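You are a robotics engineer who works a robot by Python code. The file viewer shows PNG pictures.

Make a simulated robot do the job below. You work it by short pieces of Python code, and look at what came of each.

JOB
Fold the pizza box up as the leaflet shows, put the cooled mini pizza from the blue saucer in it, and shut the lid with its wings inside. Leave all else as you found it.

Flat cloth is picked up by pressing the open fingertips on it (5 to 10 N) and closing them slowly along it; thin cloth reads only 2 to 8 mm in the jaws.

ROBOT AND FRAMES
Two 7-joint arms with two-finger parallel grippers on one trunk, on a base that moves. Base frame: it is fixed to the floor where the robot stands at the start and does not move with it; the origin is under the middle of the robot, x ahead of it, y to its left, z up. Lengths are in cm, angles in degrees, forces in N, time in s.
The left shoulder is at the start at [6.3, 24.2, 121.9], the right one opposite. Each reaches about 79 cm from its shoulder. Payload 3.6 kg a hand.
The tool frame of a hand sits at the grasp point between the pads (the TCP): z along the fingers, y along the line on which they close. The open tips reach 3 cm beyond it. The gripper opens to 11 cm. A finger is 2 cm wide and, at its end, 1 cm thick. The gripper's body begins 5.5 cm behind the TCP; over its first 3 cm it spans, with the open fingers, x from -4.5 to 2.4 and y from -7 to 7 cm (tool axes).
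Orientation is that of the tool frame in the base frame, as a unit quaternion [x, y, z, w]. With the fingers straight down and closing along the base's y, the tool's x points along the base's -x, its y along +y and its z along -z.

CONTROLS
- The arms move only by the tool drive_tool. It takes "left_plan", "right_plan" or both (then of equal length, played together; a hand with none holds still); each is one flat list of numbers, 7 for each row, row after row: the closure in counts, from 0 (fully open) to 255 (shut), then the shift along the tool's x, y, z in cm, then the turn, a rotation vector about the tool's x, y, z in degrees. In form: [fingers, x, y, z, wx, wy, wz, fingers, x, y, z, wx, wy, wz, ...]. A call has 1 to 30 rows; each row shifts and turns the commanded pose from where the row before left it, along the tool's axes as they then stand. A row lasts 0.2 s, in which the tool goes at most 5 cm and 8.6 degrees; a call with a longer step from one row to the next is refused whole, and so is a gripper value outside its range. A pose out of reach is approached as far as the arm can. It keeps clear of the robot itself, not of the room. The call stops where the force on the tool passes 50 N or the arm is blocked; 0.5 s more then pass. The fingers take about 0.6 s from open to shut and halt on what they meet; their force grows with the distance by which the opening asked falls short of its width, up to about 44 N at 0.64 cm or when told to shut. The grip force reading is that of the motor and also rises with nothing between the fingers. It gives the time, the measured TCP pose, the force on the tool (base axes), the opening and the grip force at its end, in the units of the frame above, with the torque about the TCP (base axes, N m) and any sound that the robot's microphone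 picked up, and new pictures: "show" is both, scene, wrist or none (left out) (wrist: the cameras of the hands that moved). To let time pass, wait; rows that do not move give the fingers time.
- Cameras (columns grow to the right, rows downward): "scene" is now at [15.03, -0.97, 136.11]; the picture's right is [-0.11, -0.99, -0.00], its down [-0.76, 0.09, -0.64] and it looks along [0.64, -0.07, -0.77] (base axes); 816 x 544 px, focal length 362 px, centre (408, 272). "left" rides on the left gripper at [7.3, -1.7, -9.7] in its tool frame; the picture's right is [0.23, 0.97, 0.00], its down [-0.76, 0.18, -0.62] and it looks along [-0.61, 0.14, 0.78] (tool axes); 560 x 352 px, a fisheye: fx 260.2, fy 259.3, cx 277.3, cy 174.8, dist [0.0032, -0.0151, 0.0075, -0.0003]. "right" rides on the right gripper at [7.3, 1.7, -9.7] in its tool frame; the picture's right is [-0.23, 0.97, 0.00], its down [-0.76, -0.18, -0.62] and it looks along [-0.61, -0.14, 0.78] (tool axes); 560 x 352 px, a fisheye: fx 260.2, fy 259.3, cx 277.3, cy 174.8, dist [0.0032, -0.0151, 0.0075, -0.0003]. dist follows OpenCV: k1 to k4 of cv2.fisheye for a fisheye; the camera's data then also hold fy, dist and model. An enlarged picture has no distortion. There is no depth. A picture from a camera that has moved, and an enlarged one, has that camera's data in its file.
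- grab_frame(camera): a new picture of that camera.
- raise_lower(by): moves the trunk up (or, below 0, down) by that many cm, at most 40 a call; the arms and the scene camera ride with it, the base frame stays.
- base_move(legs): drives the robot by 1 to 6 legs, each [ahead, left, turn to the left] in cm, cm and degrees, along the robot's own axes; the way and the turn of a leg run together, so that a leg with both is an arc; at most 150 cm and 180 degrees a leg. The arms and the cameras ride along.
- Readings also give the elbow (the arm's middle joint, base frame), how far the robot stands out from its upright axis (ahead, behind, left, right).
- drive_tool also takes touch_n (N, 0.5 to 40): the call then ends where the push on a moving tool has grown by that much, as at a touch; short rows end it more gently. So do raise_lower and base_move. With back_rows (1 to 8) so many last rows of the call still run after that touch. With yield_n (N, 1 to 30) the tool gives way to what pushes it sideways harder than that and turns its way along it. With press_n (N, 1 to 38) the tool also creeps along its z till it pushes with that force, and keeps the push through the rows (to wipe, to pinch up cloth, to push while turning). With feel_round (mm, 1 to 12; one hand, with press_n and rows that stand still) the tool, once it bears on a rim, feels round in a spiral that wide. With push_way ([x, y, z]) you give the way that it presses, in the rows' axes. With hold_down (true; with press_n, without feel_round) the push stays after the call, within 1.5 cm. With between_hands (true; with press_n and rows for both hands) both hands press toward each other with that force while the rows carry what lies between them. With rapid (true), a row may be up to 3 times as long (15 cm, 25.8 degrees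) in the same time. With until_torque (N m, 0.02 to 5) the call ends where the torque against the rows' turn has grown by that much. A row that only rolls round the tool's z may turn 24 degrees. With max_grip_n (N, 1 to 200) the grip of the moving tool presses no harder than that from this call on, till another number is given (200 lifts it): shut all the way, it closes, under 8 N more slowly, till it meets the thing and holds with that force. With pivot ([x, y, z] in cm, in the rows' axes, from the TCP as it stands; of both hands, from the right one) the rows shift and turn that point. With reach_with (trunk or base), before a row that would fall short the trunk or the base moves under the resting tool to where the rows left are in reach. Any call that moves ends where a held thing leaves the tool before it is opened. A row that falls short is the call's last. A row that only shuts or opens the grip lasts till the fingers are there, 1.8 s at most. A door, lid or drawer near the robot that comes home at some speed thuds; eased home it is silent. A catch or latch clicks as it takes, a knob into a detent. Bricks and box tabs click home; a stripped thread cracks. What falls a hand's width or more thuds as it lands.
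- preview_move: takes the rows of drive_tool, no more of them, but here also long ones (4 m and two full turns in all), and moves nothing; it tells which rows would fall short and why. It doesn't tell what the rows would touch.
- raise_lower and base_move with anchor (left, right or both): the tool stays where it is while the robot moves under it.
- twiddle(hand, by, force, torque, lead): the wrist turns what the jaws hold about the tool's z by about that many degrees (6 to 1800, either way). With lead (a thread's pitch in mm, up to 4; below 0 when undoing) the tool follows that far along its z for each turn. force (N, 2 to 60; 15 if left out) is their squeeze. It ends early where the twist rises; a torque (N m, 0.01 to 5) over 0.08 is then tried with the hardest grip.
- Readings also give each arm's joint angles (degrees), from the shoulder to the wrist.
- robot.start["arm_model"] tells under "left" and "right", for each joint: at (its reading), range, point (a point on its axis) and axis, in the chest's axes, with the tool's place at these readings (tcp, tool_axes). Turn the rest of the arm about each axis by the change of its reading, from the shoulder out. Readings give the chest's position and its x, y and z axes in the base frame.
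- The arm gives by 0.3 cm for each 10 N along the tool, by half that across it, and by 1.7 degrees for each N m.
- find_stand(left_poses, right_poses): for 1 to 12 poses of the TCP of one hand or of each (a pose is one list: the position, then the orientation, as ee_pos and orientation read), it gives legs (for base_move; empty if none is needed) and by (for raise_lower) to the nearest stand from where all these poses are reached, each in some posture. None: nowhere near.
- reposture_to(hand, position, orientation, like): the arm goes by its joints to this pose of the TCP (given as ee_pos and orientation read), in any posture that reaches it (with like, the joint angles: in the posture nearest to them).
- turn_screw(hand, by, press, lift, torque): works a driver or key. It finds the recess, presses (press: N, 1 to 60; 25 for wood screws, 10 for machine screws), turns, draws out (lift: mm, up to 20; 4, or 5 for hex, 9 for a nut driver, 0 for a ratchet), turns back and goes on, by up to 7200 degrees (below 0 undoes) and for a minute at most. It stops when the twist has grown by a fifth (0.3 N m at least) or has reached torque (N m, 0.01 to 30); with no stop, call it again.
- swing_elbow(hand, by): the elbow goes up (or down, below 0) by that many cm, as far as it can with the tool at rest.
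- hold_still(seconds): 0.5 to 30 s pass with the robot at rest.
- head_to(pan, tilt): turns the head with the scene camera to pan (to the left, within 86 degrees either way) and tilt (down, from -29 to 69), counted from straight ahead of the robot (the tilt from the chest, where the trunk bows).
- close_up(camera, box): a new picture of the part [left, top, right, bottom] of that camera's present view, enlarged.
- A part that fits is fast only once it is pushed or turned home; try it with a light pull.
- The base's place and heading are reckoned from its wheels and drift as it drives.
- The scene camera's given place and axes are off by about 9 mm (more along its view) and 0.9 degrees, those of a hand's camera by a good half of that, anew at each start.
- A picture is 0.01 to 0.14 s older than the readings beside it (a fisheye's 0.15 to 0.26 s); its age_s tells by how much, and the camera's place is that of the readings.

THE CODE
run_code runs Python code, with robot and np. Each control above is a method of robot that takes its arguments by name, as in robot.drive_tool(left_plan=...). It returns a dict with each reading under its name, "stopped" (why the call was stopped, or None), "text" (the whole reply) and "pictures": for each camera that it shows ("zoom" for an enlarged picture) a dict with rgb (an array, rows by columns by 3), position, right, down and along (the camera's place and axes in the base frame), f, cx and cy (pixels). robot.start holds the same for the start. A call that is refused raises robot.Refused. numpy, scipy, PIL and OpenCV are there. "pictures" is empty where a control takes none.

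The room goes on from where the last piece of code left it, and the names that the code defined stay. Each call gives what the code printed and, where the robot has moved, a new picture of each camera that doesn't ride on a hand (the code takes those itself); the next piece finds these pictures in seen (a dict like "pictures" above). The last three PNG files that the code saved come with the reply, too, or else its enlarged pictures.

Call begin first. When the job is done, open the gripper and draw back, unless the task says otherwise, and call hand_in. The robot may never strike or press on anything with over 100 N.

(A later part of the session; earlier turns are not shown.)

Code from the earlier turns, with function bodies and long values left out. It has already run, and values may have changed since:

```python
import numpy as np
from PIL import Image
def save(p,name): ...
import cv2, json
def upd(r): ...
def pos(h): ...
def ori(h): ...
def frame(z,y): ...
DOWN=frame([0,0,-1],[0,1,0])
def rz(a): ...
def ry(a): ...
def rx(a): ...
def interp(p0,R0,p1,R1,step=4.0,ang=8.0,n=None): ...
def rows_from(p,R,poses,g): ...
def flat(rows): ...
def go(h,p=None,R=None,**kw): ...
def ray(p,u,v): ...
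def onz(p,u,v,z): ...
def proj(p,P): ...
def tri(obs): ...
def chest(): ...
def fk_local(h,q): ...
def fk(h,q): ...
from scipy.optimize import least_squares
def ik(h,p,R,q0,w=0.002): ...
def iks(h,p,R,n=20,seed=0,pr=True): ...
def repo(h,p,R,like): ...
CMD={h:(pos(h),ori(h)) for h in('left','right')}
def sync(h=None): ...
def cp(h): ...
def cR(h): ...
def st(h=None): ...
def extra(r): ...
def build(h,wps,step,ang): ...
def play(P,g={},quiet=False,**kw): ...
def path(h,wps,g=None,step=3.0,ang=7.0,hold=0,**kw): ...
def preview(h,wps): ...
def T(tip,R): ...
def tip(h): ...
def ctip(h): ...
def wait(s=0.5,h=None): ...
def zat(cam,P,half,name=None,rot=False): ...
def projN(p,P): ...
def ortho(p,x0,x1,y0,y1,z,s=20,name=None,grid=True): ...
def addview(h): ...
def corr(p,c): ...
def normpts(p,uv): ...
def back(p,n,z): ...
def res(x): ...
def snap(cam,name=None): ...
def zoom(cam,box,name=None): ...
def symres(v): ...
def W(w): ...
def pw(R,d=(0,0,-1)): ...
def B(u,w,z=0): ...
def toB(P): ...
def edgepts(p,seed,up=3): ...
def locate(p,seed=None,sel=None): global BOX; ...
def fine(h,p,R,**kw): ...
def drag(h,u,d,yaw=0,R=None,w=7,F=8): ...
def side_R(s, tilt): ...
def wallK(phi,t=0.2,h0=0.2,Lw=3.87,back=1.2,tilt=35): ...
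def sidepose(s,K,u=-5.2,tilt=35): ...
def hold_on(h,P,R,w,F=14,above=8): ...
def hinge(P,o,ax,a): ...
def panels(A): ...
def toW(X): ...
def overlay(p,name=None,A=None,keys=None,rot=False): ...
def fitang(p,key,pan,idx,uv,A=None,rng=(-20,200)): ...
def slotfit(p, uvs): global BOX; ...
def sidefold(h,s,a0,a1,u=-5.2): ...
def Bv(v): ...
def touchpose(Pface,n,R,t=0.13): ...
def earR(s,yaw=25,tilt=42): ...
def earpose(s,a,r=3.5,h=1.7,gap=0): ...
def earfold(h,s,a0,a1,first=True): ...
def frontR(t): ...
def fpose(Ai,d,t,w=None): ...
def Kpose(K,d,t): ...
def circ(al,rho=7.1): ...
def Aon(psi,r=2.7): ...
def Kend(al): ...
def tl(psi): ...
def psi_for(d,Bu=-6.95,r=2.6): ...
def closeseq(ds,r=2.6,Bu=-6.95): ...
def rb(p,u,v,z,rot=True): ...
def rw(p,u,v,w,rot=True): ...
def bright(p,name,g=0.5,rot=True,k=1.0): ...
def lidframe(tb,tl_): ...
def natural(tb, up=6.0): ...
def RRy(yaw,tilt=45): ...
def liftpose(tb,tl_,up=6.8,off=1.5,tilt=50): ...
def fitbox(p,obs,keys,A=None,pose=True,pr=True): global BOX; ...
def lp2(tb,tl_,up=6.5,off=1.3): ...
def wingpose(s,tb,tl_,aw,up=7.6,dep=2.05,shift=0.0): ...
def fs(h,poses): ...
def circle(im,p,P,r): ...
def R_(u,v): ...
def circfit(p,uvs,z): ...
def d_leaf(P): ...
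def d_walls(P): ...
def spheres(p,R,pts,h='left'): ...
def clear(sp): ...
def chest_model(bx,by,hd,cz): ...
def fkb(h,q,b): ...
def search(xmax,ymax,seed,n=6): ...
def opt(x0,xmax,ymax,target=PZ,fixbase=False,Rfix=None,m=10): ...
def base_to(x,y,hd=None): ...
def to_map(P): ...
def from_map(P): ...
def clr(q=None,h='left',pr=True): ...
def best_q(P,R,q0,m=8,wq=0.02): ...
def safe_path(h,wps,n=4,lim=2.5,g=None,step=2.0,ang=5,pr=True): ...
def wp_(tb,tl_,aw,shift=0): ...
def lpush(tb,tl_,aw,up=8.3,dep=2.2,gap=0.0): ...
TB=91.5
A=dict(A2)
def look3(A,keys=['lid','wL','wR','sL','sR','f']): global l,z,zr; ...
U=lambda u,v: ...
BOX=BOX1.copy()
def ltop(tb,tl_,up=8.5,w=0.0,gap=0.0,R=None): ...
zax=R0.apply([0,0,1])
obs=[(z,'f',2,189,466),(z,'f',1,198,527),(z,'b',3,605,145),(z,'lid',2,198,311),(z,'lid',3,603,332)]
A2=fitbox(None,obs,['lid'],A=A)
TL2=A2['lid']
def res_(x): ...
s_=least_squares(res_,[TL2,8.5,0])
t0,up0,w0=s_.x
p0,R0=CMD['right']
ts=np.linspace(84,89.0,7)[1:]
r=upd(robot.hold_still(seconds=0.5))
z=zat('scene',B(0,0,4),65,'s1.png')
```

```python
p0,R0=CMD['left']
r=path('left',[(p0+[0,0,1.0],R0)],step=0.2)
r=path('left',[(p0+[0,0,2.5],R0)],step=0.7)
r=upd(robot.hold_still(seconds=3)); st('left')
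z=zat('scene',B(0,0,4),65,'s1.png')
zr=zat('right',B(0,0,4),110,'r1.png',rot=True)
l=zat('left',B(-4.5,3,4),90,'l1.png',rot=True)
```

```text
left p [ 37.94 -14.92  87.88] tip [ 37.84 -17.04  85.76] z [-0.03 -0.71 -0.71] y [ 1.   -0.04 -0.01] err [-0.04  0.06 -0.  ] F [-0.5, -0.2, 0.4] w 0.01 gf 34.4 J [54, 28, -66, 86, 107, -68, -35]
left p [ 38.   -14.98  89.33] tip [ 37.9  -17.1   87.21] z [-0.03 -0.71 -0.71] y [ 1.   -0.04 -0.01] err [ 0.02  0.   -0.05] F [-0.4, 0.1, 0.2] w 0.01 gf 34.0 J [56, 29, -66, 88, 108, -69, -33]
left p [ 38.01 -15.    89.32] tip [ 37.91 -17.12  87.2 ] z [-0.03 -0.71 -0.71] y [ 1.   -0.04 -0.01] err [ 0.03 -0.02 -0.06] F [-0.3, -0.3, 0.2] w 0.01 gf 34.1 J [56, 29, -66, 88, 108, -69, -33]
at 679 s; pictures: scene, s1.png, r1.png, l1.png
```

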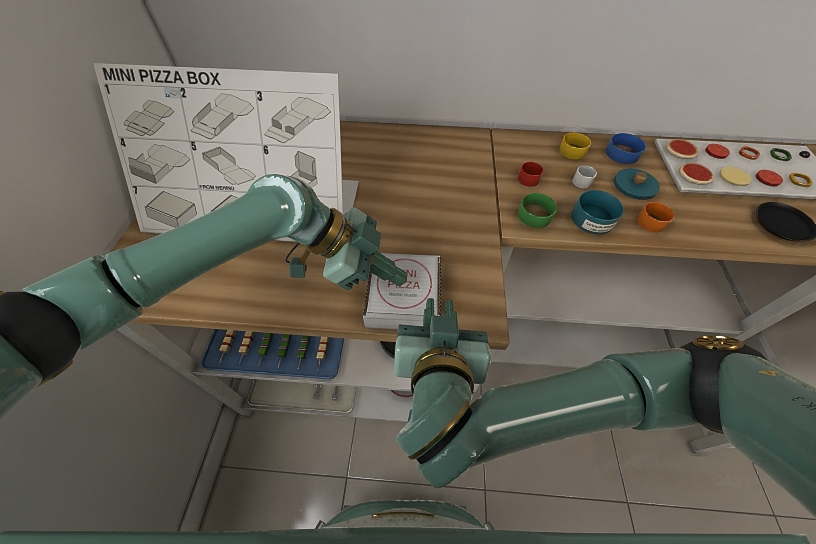

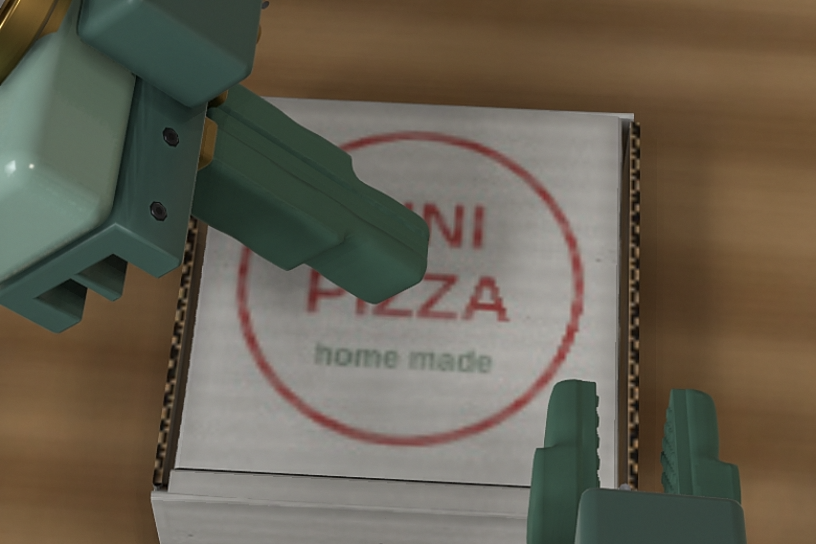

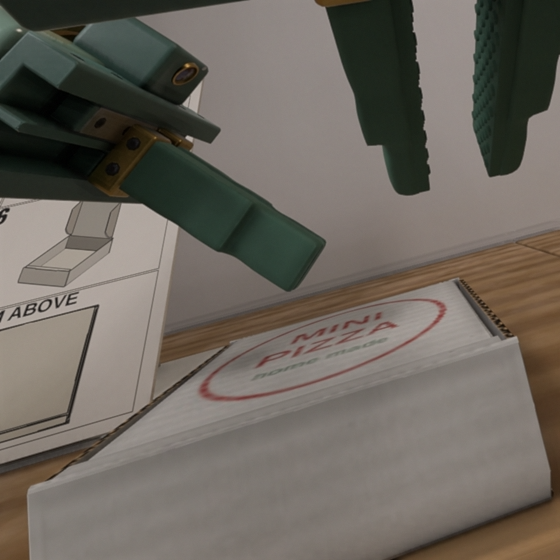

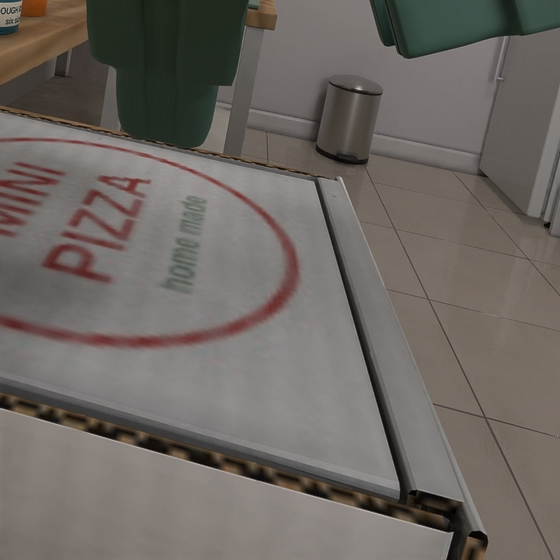

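```python
p0,R0=CMD['left']
r=path('left',[(p0+[0,0,5],R0),(np.array([28,6,98.]),side_R(1,30))],step=3)
r=path('left',[(np.array([26,16,100.]),side_R(1,20))],step=3)
zl=zoom('scene',[95,60,360,250]);Image.fromarray(zl['rgb']).save('s2.png')
z=zat('scene',B(0,0,4),65,'s1.png')
```

```text
left p [28.01  6.13 97.88] tip [27.96  4.62 95.29] z [-0.02 -0.5  -0.86] y [ 1.   -0.03 -0.  ] err [ 0.01  0.13 -0.12] F [0.7, 0.6, -0.2] w 0.01 gf 33.7 J [59, 70, -62, 121, 121, -81, -27]
left p [ 26.07  16.02 100.05] tip [26.03 14.98 97.24] z [-0.01 -0.35 -0.94] y [ 1.   -0.03 -0.  ] err [0.07 0.02 0.05] F [0.7, 0.1, 0.1] w 0.01 gf 33.9 J [60, 84, -60, 121, 127, -90, -33]
at 682 s; pictures: scene, s2.png, s1.png
```

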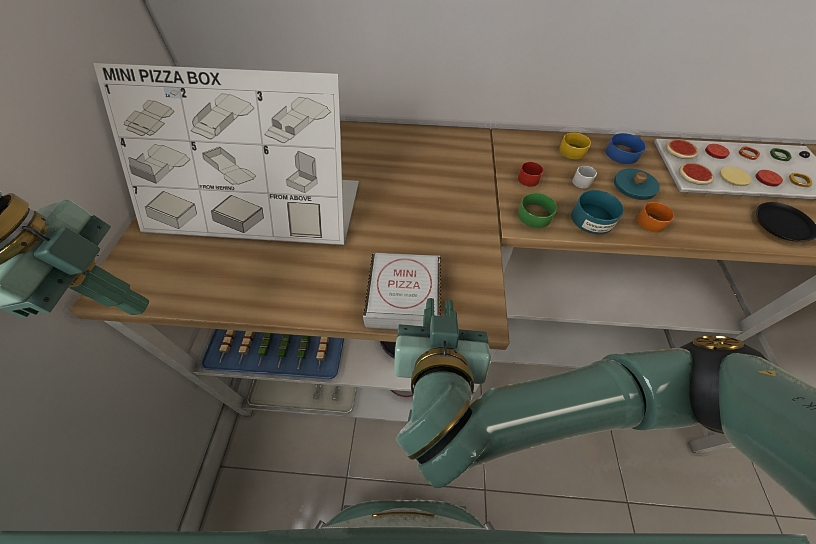

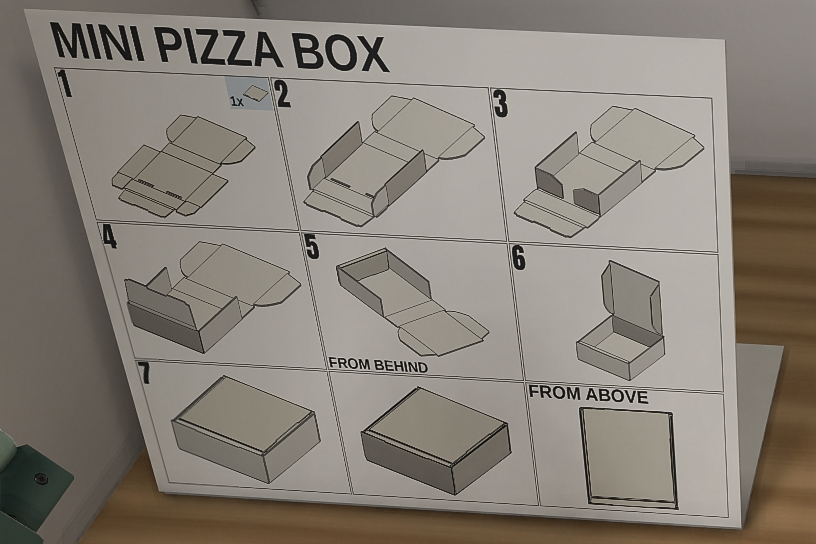

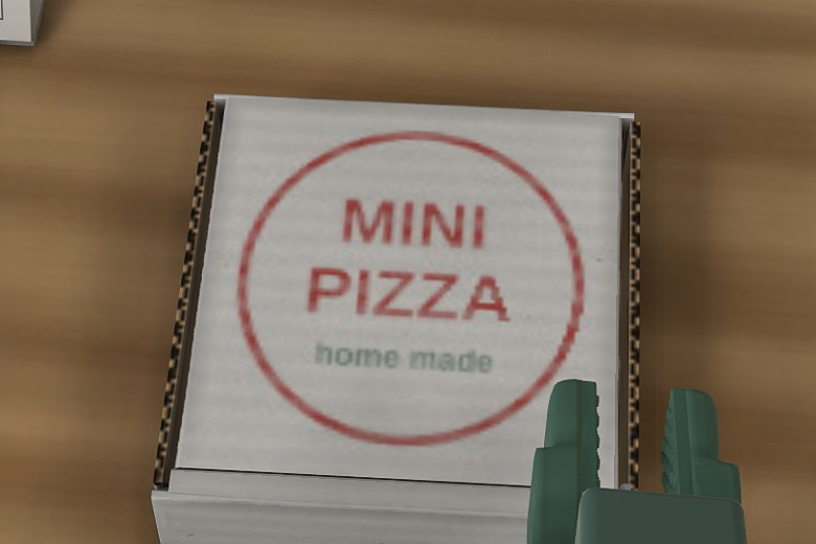

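```python
A.update(b=90,lid=90.5,wL=87,wR=87)
obs=[(z,'f',2,153,491),(z,'b',3,633,116),(z,'b',2,216,96),(z,'lid',2,175,469),(z,'sL',2,211,102),(z,'sR',2,637,124)]
A2=fitbox(None,obs,['b'],A=A)
RP=rz(BOX[2])*ry(-30)*DOWN
Pa=T(B(-9.0,0,8),RP);Pb=T(B(-9.0,0,2.2),RP)
dv=np.array([63-BOX[0],-19.7-BOX[1],0])
Pc=T(B(-7.6,0,2.2),RP);Pd=(Pc[0]+dv,RP)
print(Pa[0].round(1),Pb[0].round(1),Pd[0].round(1))
print(preview('right',[Pa,Pb,Pc,Pd])['text'])
```

```text
{'b': 91.1} [ 39.11 -17.21  -1.45] 2.3
[ 28.6 -16.9  90.6] [ 28.6 -16.9  84.8] [ 53.9 -19.5  84.8]
right hand would fall short: row 1 (row 1: the arm would meet the robot's body; short by 5.7 cm and 35.0 degrees; another posture of the arm reaches the last pose; with reach_with the robot looks for a place from which the rows are in reach)
right hand would fall short: row 1 (row 1: the arm would meet the robot's body; short by 5.7 cm and 35.0 degrees; another posture of the arm reaches the last pose; with reach_with the robot looks for a place from which the rows are in reach)
at 682 s; pictures: scene
```

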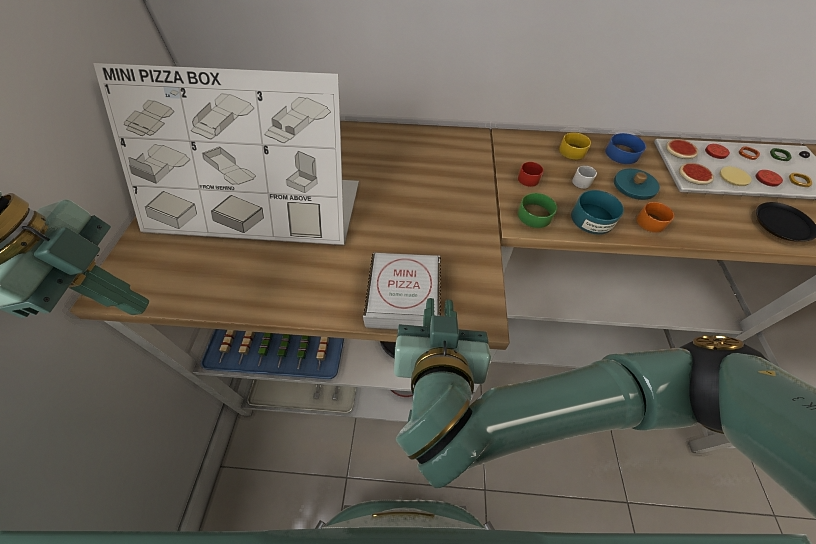

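```python
p0,R0=CMD['right']
for tl_ in (30,20,10):
    RP=rz(BOX[2])*ry(-tl_)*DOWN
    Pa=T(B(-9.0,0,8),RP);Pb=T(B(-9.0,0,2.2),RP);Pc=T(B(-7.6,0,2.2),RP);Pd=(Pc[0]+dv,RP)
    W1=(p0+[6,0,1.5],R0);W2=(p0+[6,2,3],RP)
    preview('right',[W1,W2,Pa,Pb,Pc,Pd])
```

```text
every row is in reach
every row is in reach
right hand would fall short: row 6 (row 6: the arm is stretched; short by 1.7 cm and 0.0 degrees; the last pose is in reach with the trunk moved by -15.0 cm; with reach_with the robot looks for a place from which the rows are in reach)
at 682 s; pictures: scene
```

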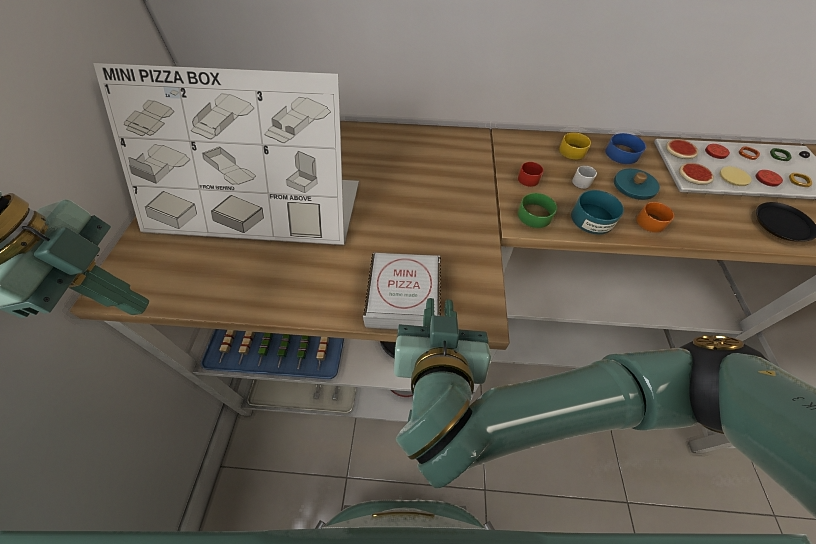

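```python
RP=rz(BOX[2])*ry(-30)*DOWN
Pa=T(B(-9.0,0,8),RP);Pb=T(B(-9.0,0,2.3),RP)
W1=(p0+[6,0,1.5],R0);W2=(p0+[6,2,3],RP)
r=path('right',[W1,W2,Pa],step=2,g=W(7))
print(r['stopped'])
if not r['stopped'] and 'out of reach' not in r['text']:
    r=path('right',[Pb],step=1.0,hold=1)
q=snap('right');Image.fromarray(np.ascontiguousarray(q['rgb'][::-1,::-1])).save('r1.png')
```

```text
right p [ 28.8  -16.83  90.6 ] tip [ 30.32 -16.88  88.01] z [ 0.51 -0.02 -0.86] y [ 0.03  1.   -0.  ] err [0.19 0.11 0.  ] F [0.1, -0.5, -0.8] w 7.06 gf 0.1 J [57, 11, -85, 114, 72, -134, 143]
None
right p [ 28.78 -16.73  84.98] tip [ 30.3  -16.78  82.39] z [ 0.51 -0.02 -0.86] y [ 0.03  1.   -0.  ] err [0.17 0.21 0.08] F [0.2, 0.2, -0.1] w 7.06 gf 0.0 J [54, 12, -90, 108, 58, -121, 136]
at 687 s; pictures: scene, r1.png
```

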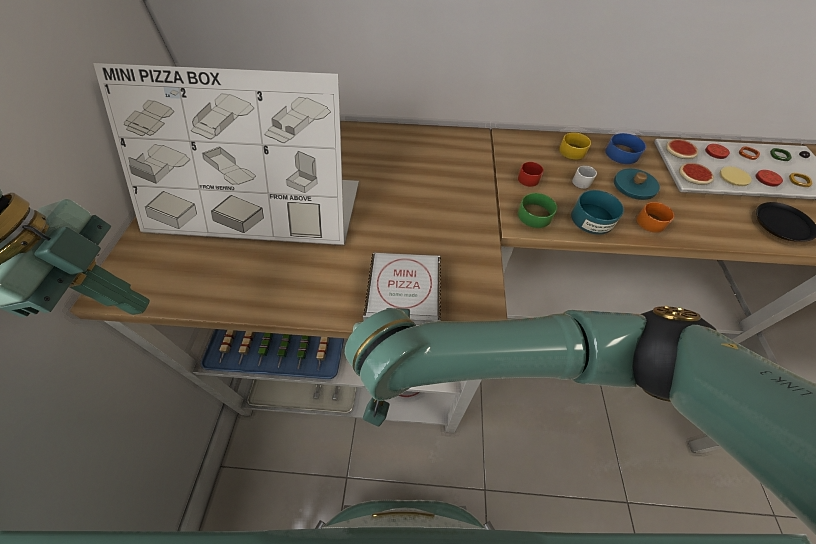

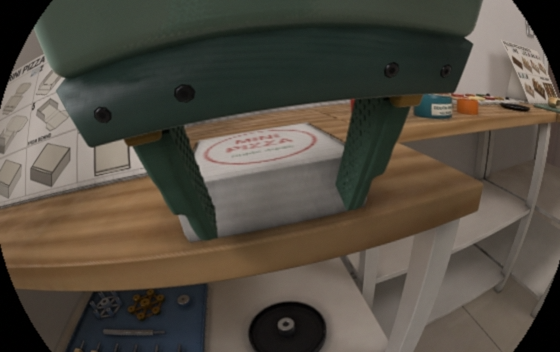

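```python
Pc=T(B(-7.7,0,2.1),RP)
r=path('right',[Pc],step=0.3,touch_n=5)
print(r['stopped'])
if not r['stopped']:
    r=path('right',[(Pc[0]+dv*0.4,RP)],step=0.5,touch_n=5)
    print(r['stopped'])
q=snap('right');Image.fromarray(np.ascontiguousarray(q['rgb'][::-1,::-1])).save('r1.png')
```

```text
right p [ 30.21 -16.79  84.65] tip [ 31.73 -16.84  82.06] z [ 0.51 -0.02 -0.86] y [ 0.03  1.   -0.  ] err [ 0.3   0.18 -0.05] F [-0.9, 0.7, 0.0] w 7.06 gf 0.1 J [55, 12, -90, 106, 58, -117, 134]
None
right p [ 39.61 -17.92  84.91] tip [ 41.12 -17.97  82.32] z [ 0.5  -0.02 -0.86] y [ 0.03  1.   -0.  ] err [0.14 0.05 0.21] F [-0.5, 0.8, 0.4] w 7.06 gf 0.0 J [62, 12, -87, 91, 56, -100, 116]
None
at 693 s; pictures: scene, r1.png
```

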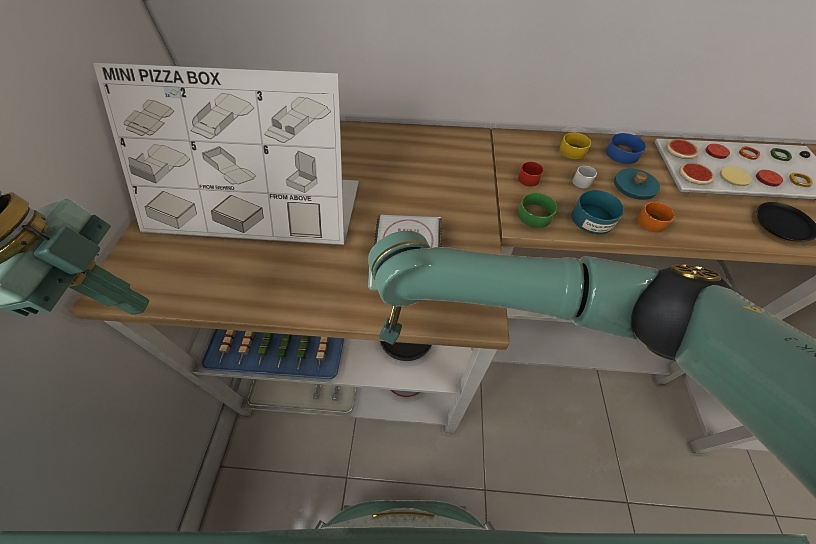

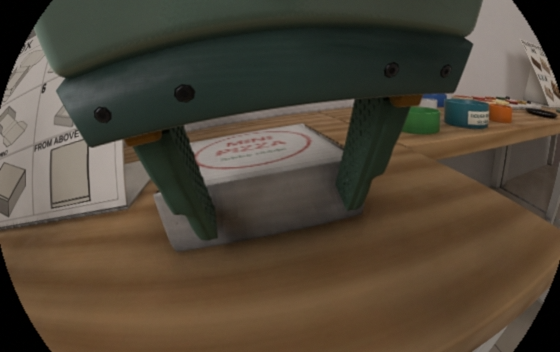

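```python
r=path('right',[(Pc[0]+dv*0.97,RP)],step=0.5,touch_n=5)
print(r['stopped'])
p0,R0=CMD['right']
r=path('right',[(p0+[-2.5,0,0.3],RP)],step=0.6)
r=path('right',[(p0+[-8,0,8],RP)],step=2,hold=1)
zr=zat('right',np.array([62,-19.5,83.]),75,'r1.png',rot=True)
```

```text
right p [ 53.16 -19.47  84.87] tip [ 54.67 -19.52  82.28] z [ 0.5  -0.02 -0.86] y [ 0.03  1.   -0.  ] err [ 0.07 -0.08  0.17] F [-0.4, -0.6, 0.0] w 7.06 gf 0.1 J [69, 3, -83, 55, 57, -75, 86]
None
right p [ 50.78 -19.36  85.18] tip [ 52.3  -19.4   82.59] z [ 0.51 -0.01 -0.86] y [ 0.03  1.   -0.  ] err [0.19 0.03 0.18] F [0.5, 0.3, -0.1] w 7.06 gf 0.2 J [68, 6, -84, 65, 57, -80, 93]
right p [ 45.07 -19.32  92.75] tip [ 46.59 -19.37  90.16] z [ 0.51 -0.02 -0.86] y [ 0.03  1.   -0.  ] err [-0.02  0.07  0.05] F [-1.2, -0.3, 0.6] w 7.06 gf 0.0 J [72, 14, -82, 90, 68, -102, 110]
at 702 s; pictures: scene, r1.png
```

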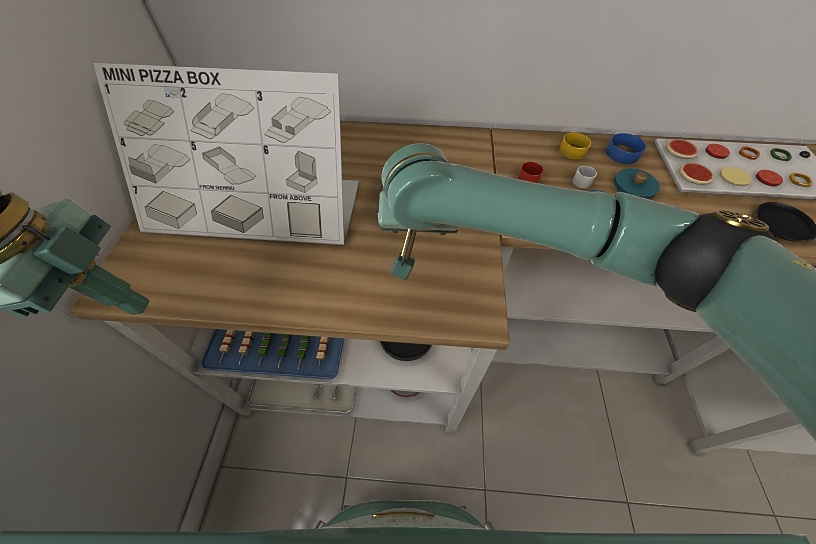

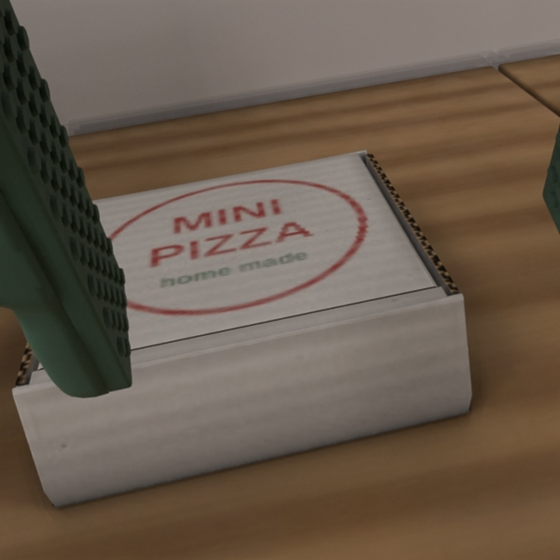

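```python
Pe=(np.array([34,-38,100.]),rz(10)*ry(-15)*DOWN)
pv=preview('right',[Pe])
if 'every row' in pv['text']:
    r=path('right',[Pe],step=2.5,g=0)
r=play({'left':[CMD['left']]*4},g={'left':0})
z0=zat('scene',np.array([62.3,-19.6,83.]),55,'s1.png')
r=upd(robot.hold_still(seconds=15));print(r['text'][:600])
z1=zat('scene',np.array([62.3,-19.6,83.]),55,'s2.png')
print(np.abs(cv2.GaussianBlur(z0['rgb'],(0,0),2).astype(int)-cv2.GaussianBlur(z1['rgb'],(0,0),2).astype(int)).max())
Image.fromarray(robot.start['pictures']['scene']['rgb']).save('start.png')
```

```text
every row is in reach
right p [ 33.99 -37.92 100.22] tip [ 34.78 -37.78  97.33] z [ 0.26  0.05 -0.96] y [-0.17  0.99  0.  ] err [-0.01  0.08  0.22] F [-0.4, -0.2, 0.3] w 11.0 gf 0.1 J [76, 53, -74, 127, 101, -109, 97]
left p [ 26.06  15.95 100.1 ] tip [26.03 14.91 97.29] z [-0.01 -0.35 -0.94] y [ 1.   -0.03 -0.  ] err [ 0.06 -0.05  0.1 ] F [0.2, 1.0, 0.5] w 11.0 gf 0.0 J [60, 84, -60, 121, 128, -90, -33]
time_s: 721.1
left_ee_pos: [26.06, 15.95, 100.1]
left_orientation: [0.705, 0.687, -0.127, 0.122]
left_wrist_force: [0.0, 1.3, 0.1]
left_mean force: [-0.09, 0.08, -0.05]
left_moment: [0.01, -0.02, 0.01]
left_width: 11.0
left_finger_force: 0.0
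left_joint angles: [60.3, 83.6, -60.2, 120.7, 127.6, -90.4, -32.6]
left_elbow: [1.0, 36.55, 120.12]
right_ee_pos: [33.84, -38.1, 100.19]
right_orientation: [-0.083, 0.988, 0.012, 0.133]
right_wrist_force: [-0.3, 0.5, -0.2]
right_mean force: [-0.02, 0.03, -0.01]
right_moment: [-0.02, -0.01, 0.0]
right_width: 11.0
right_finger_force: 0.1
right_joint angles: 
4
at 721 s; pictures: scene, s1.png, s2.png, start.png
```

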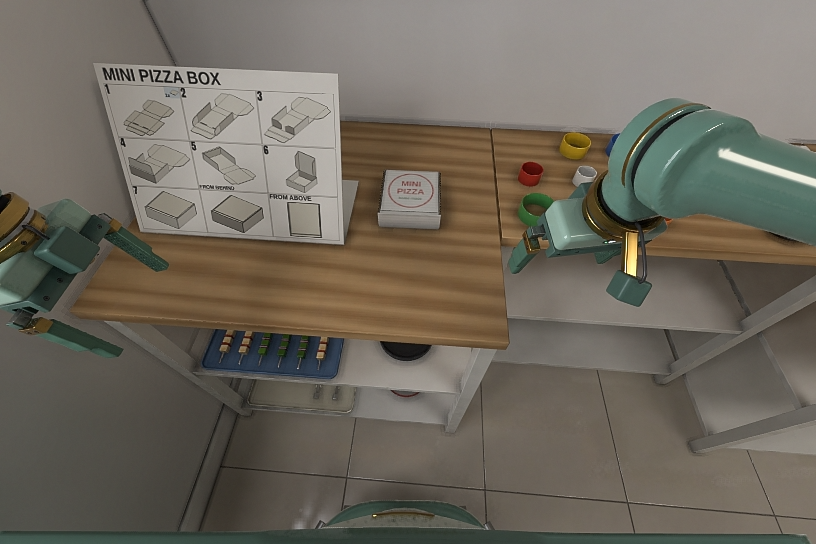

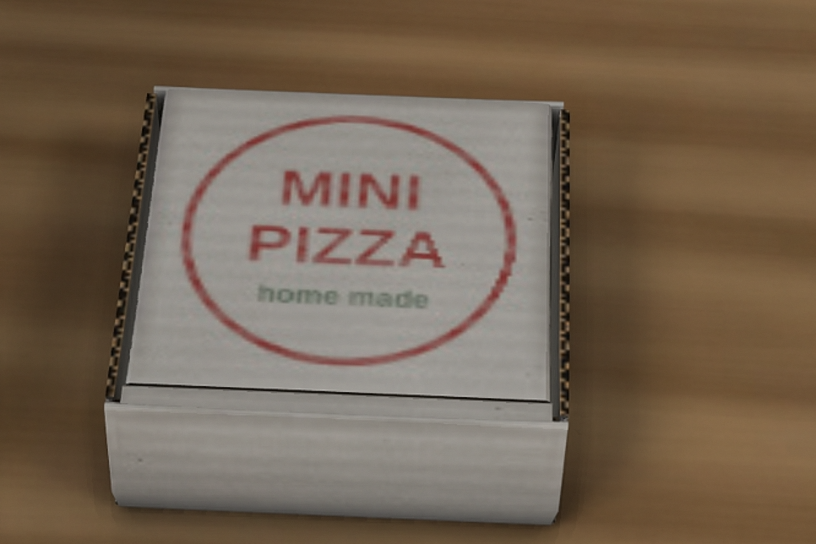

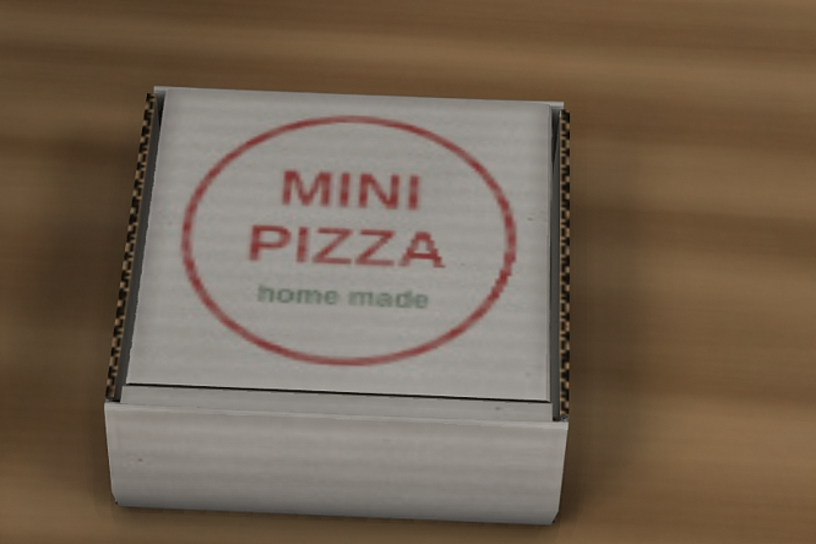

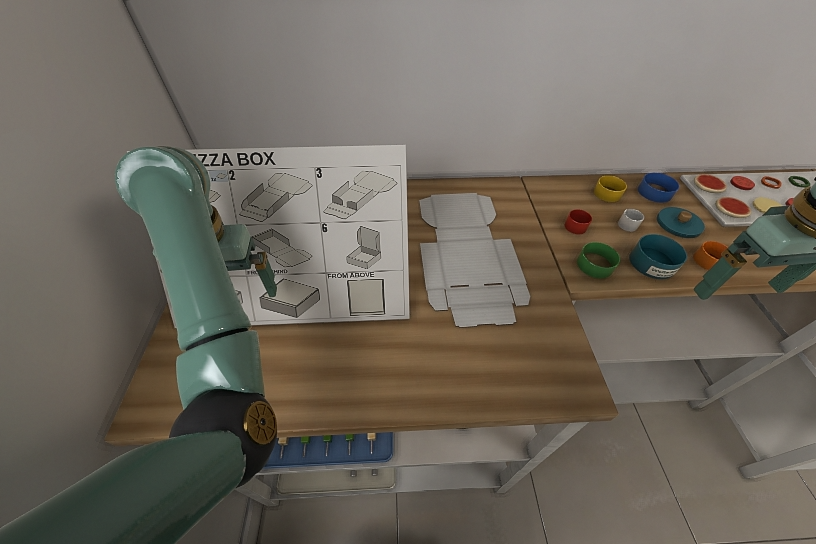

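Request:
hand_in()

```text
Handed in.
```

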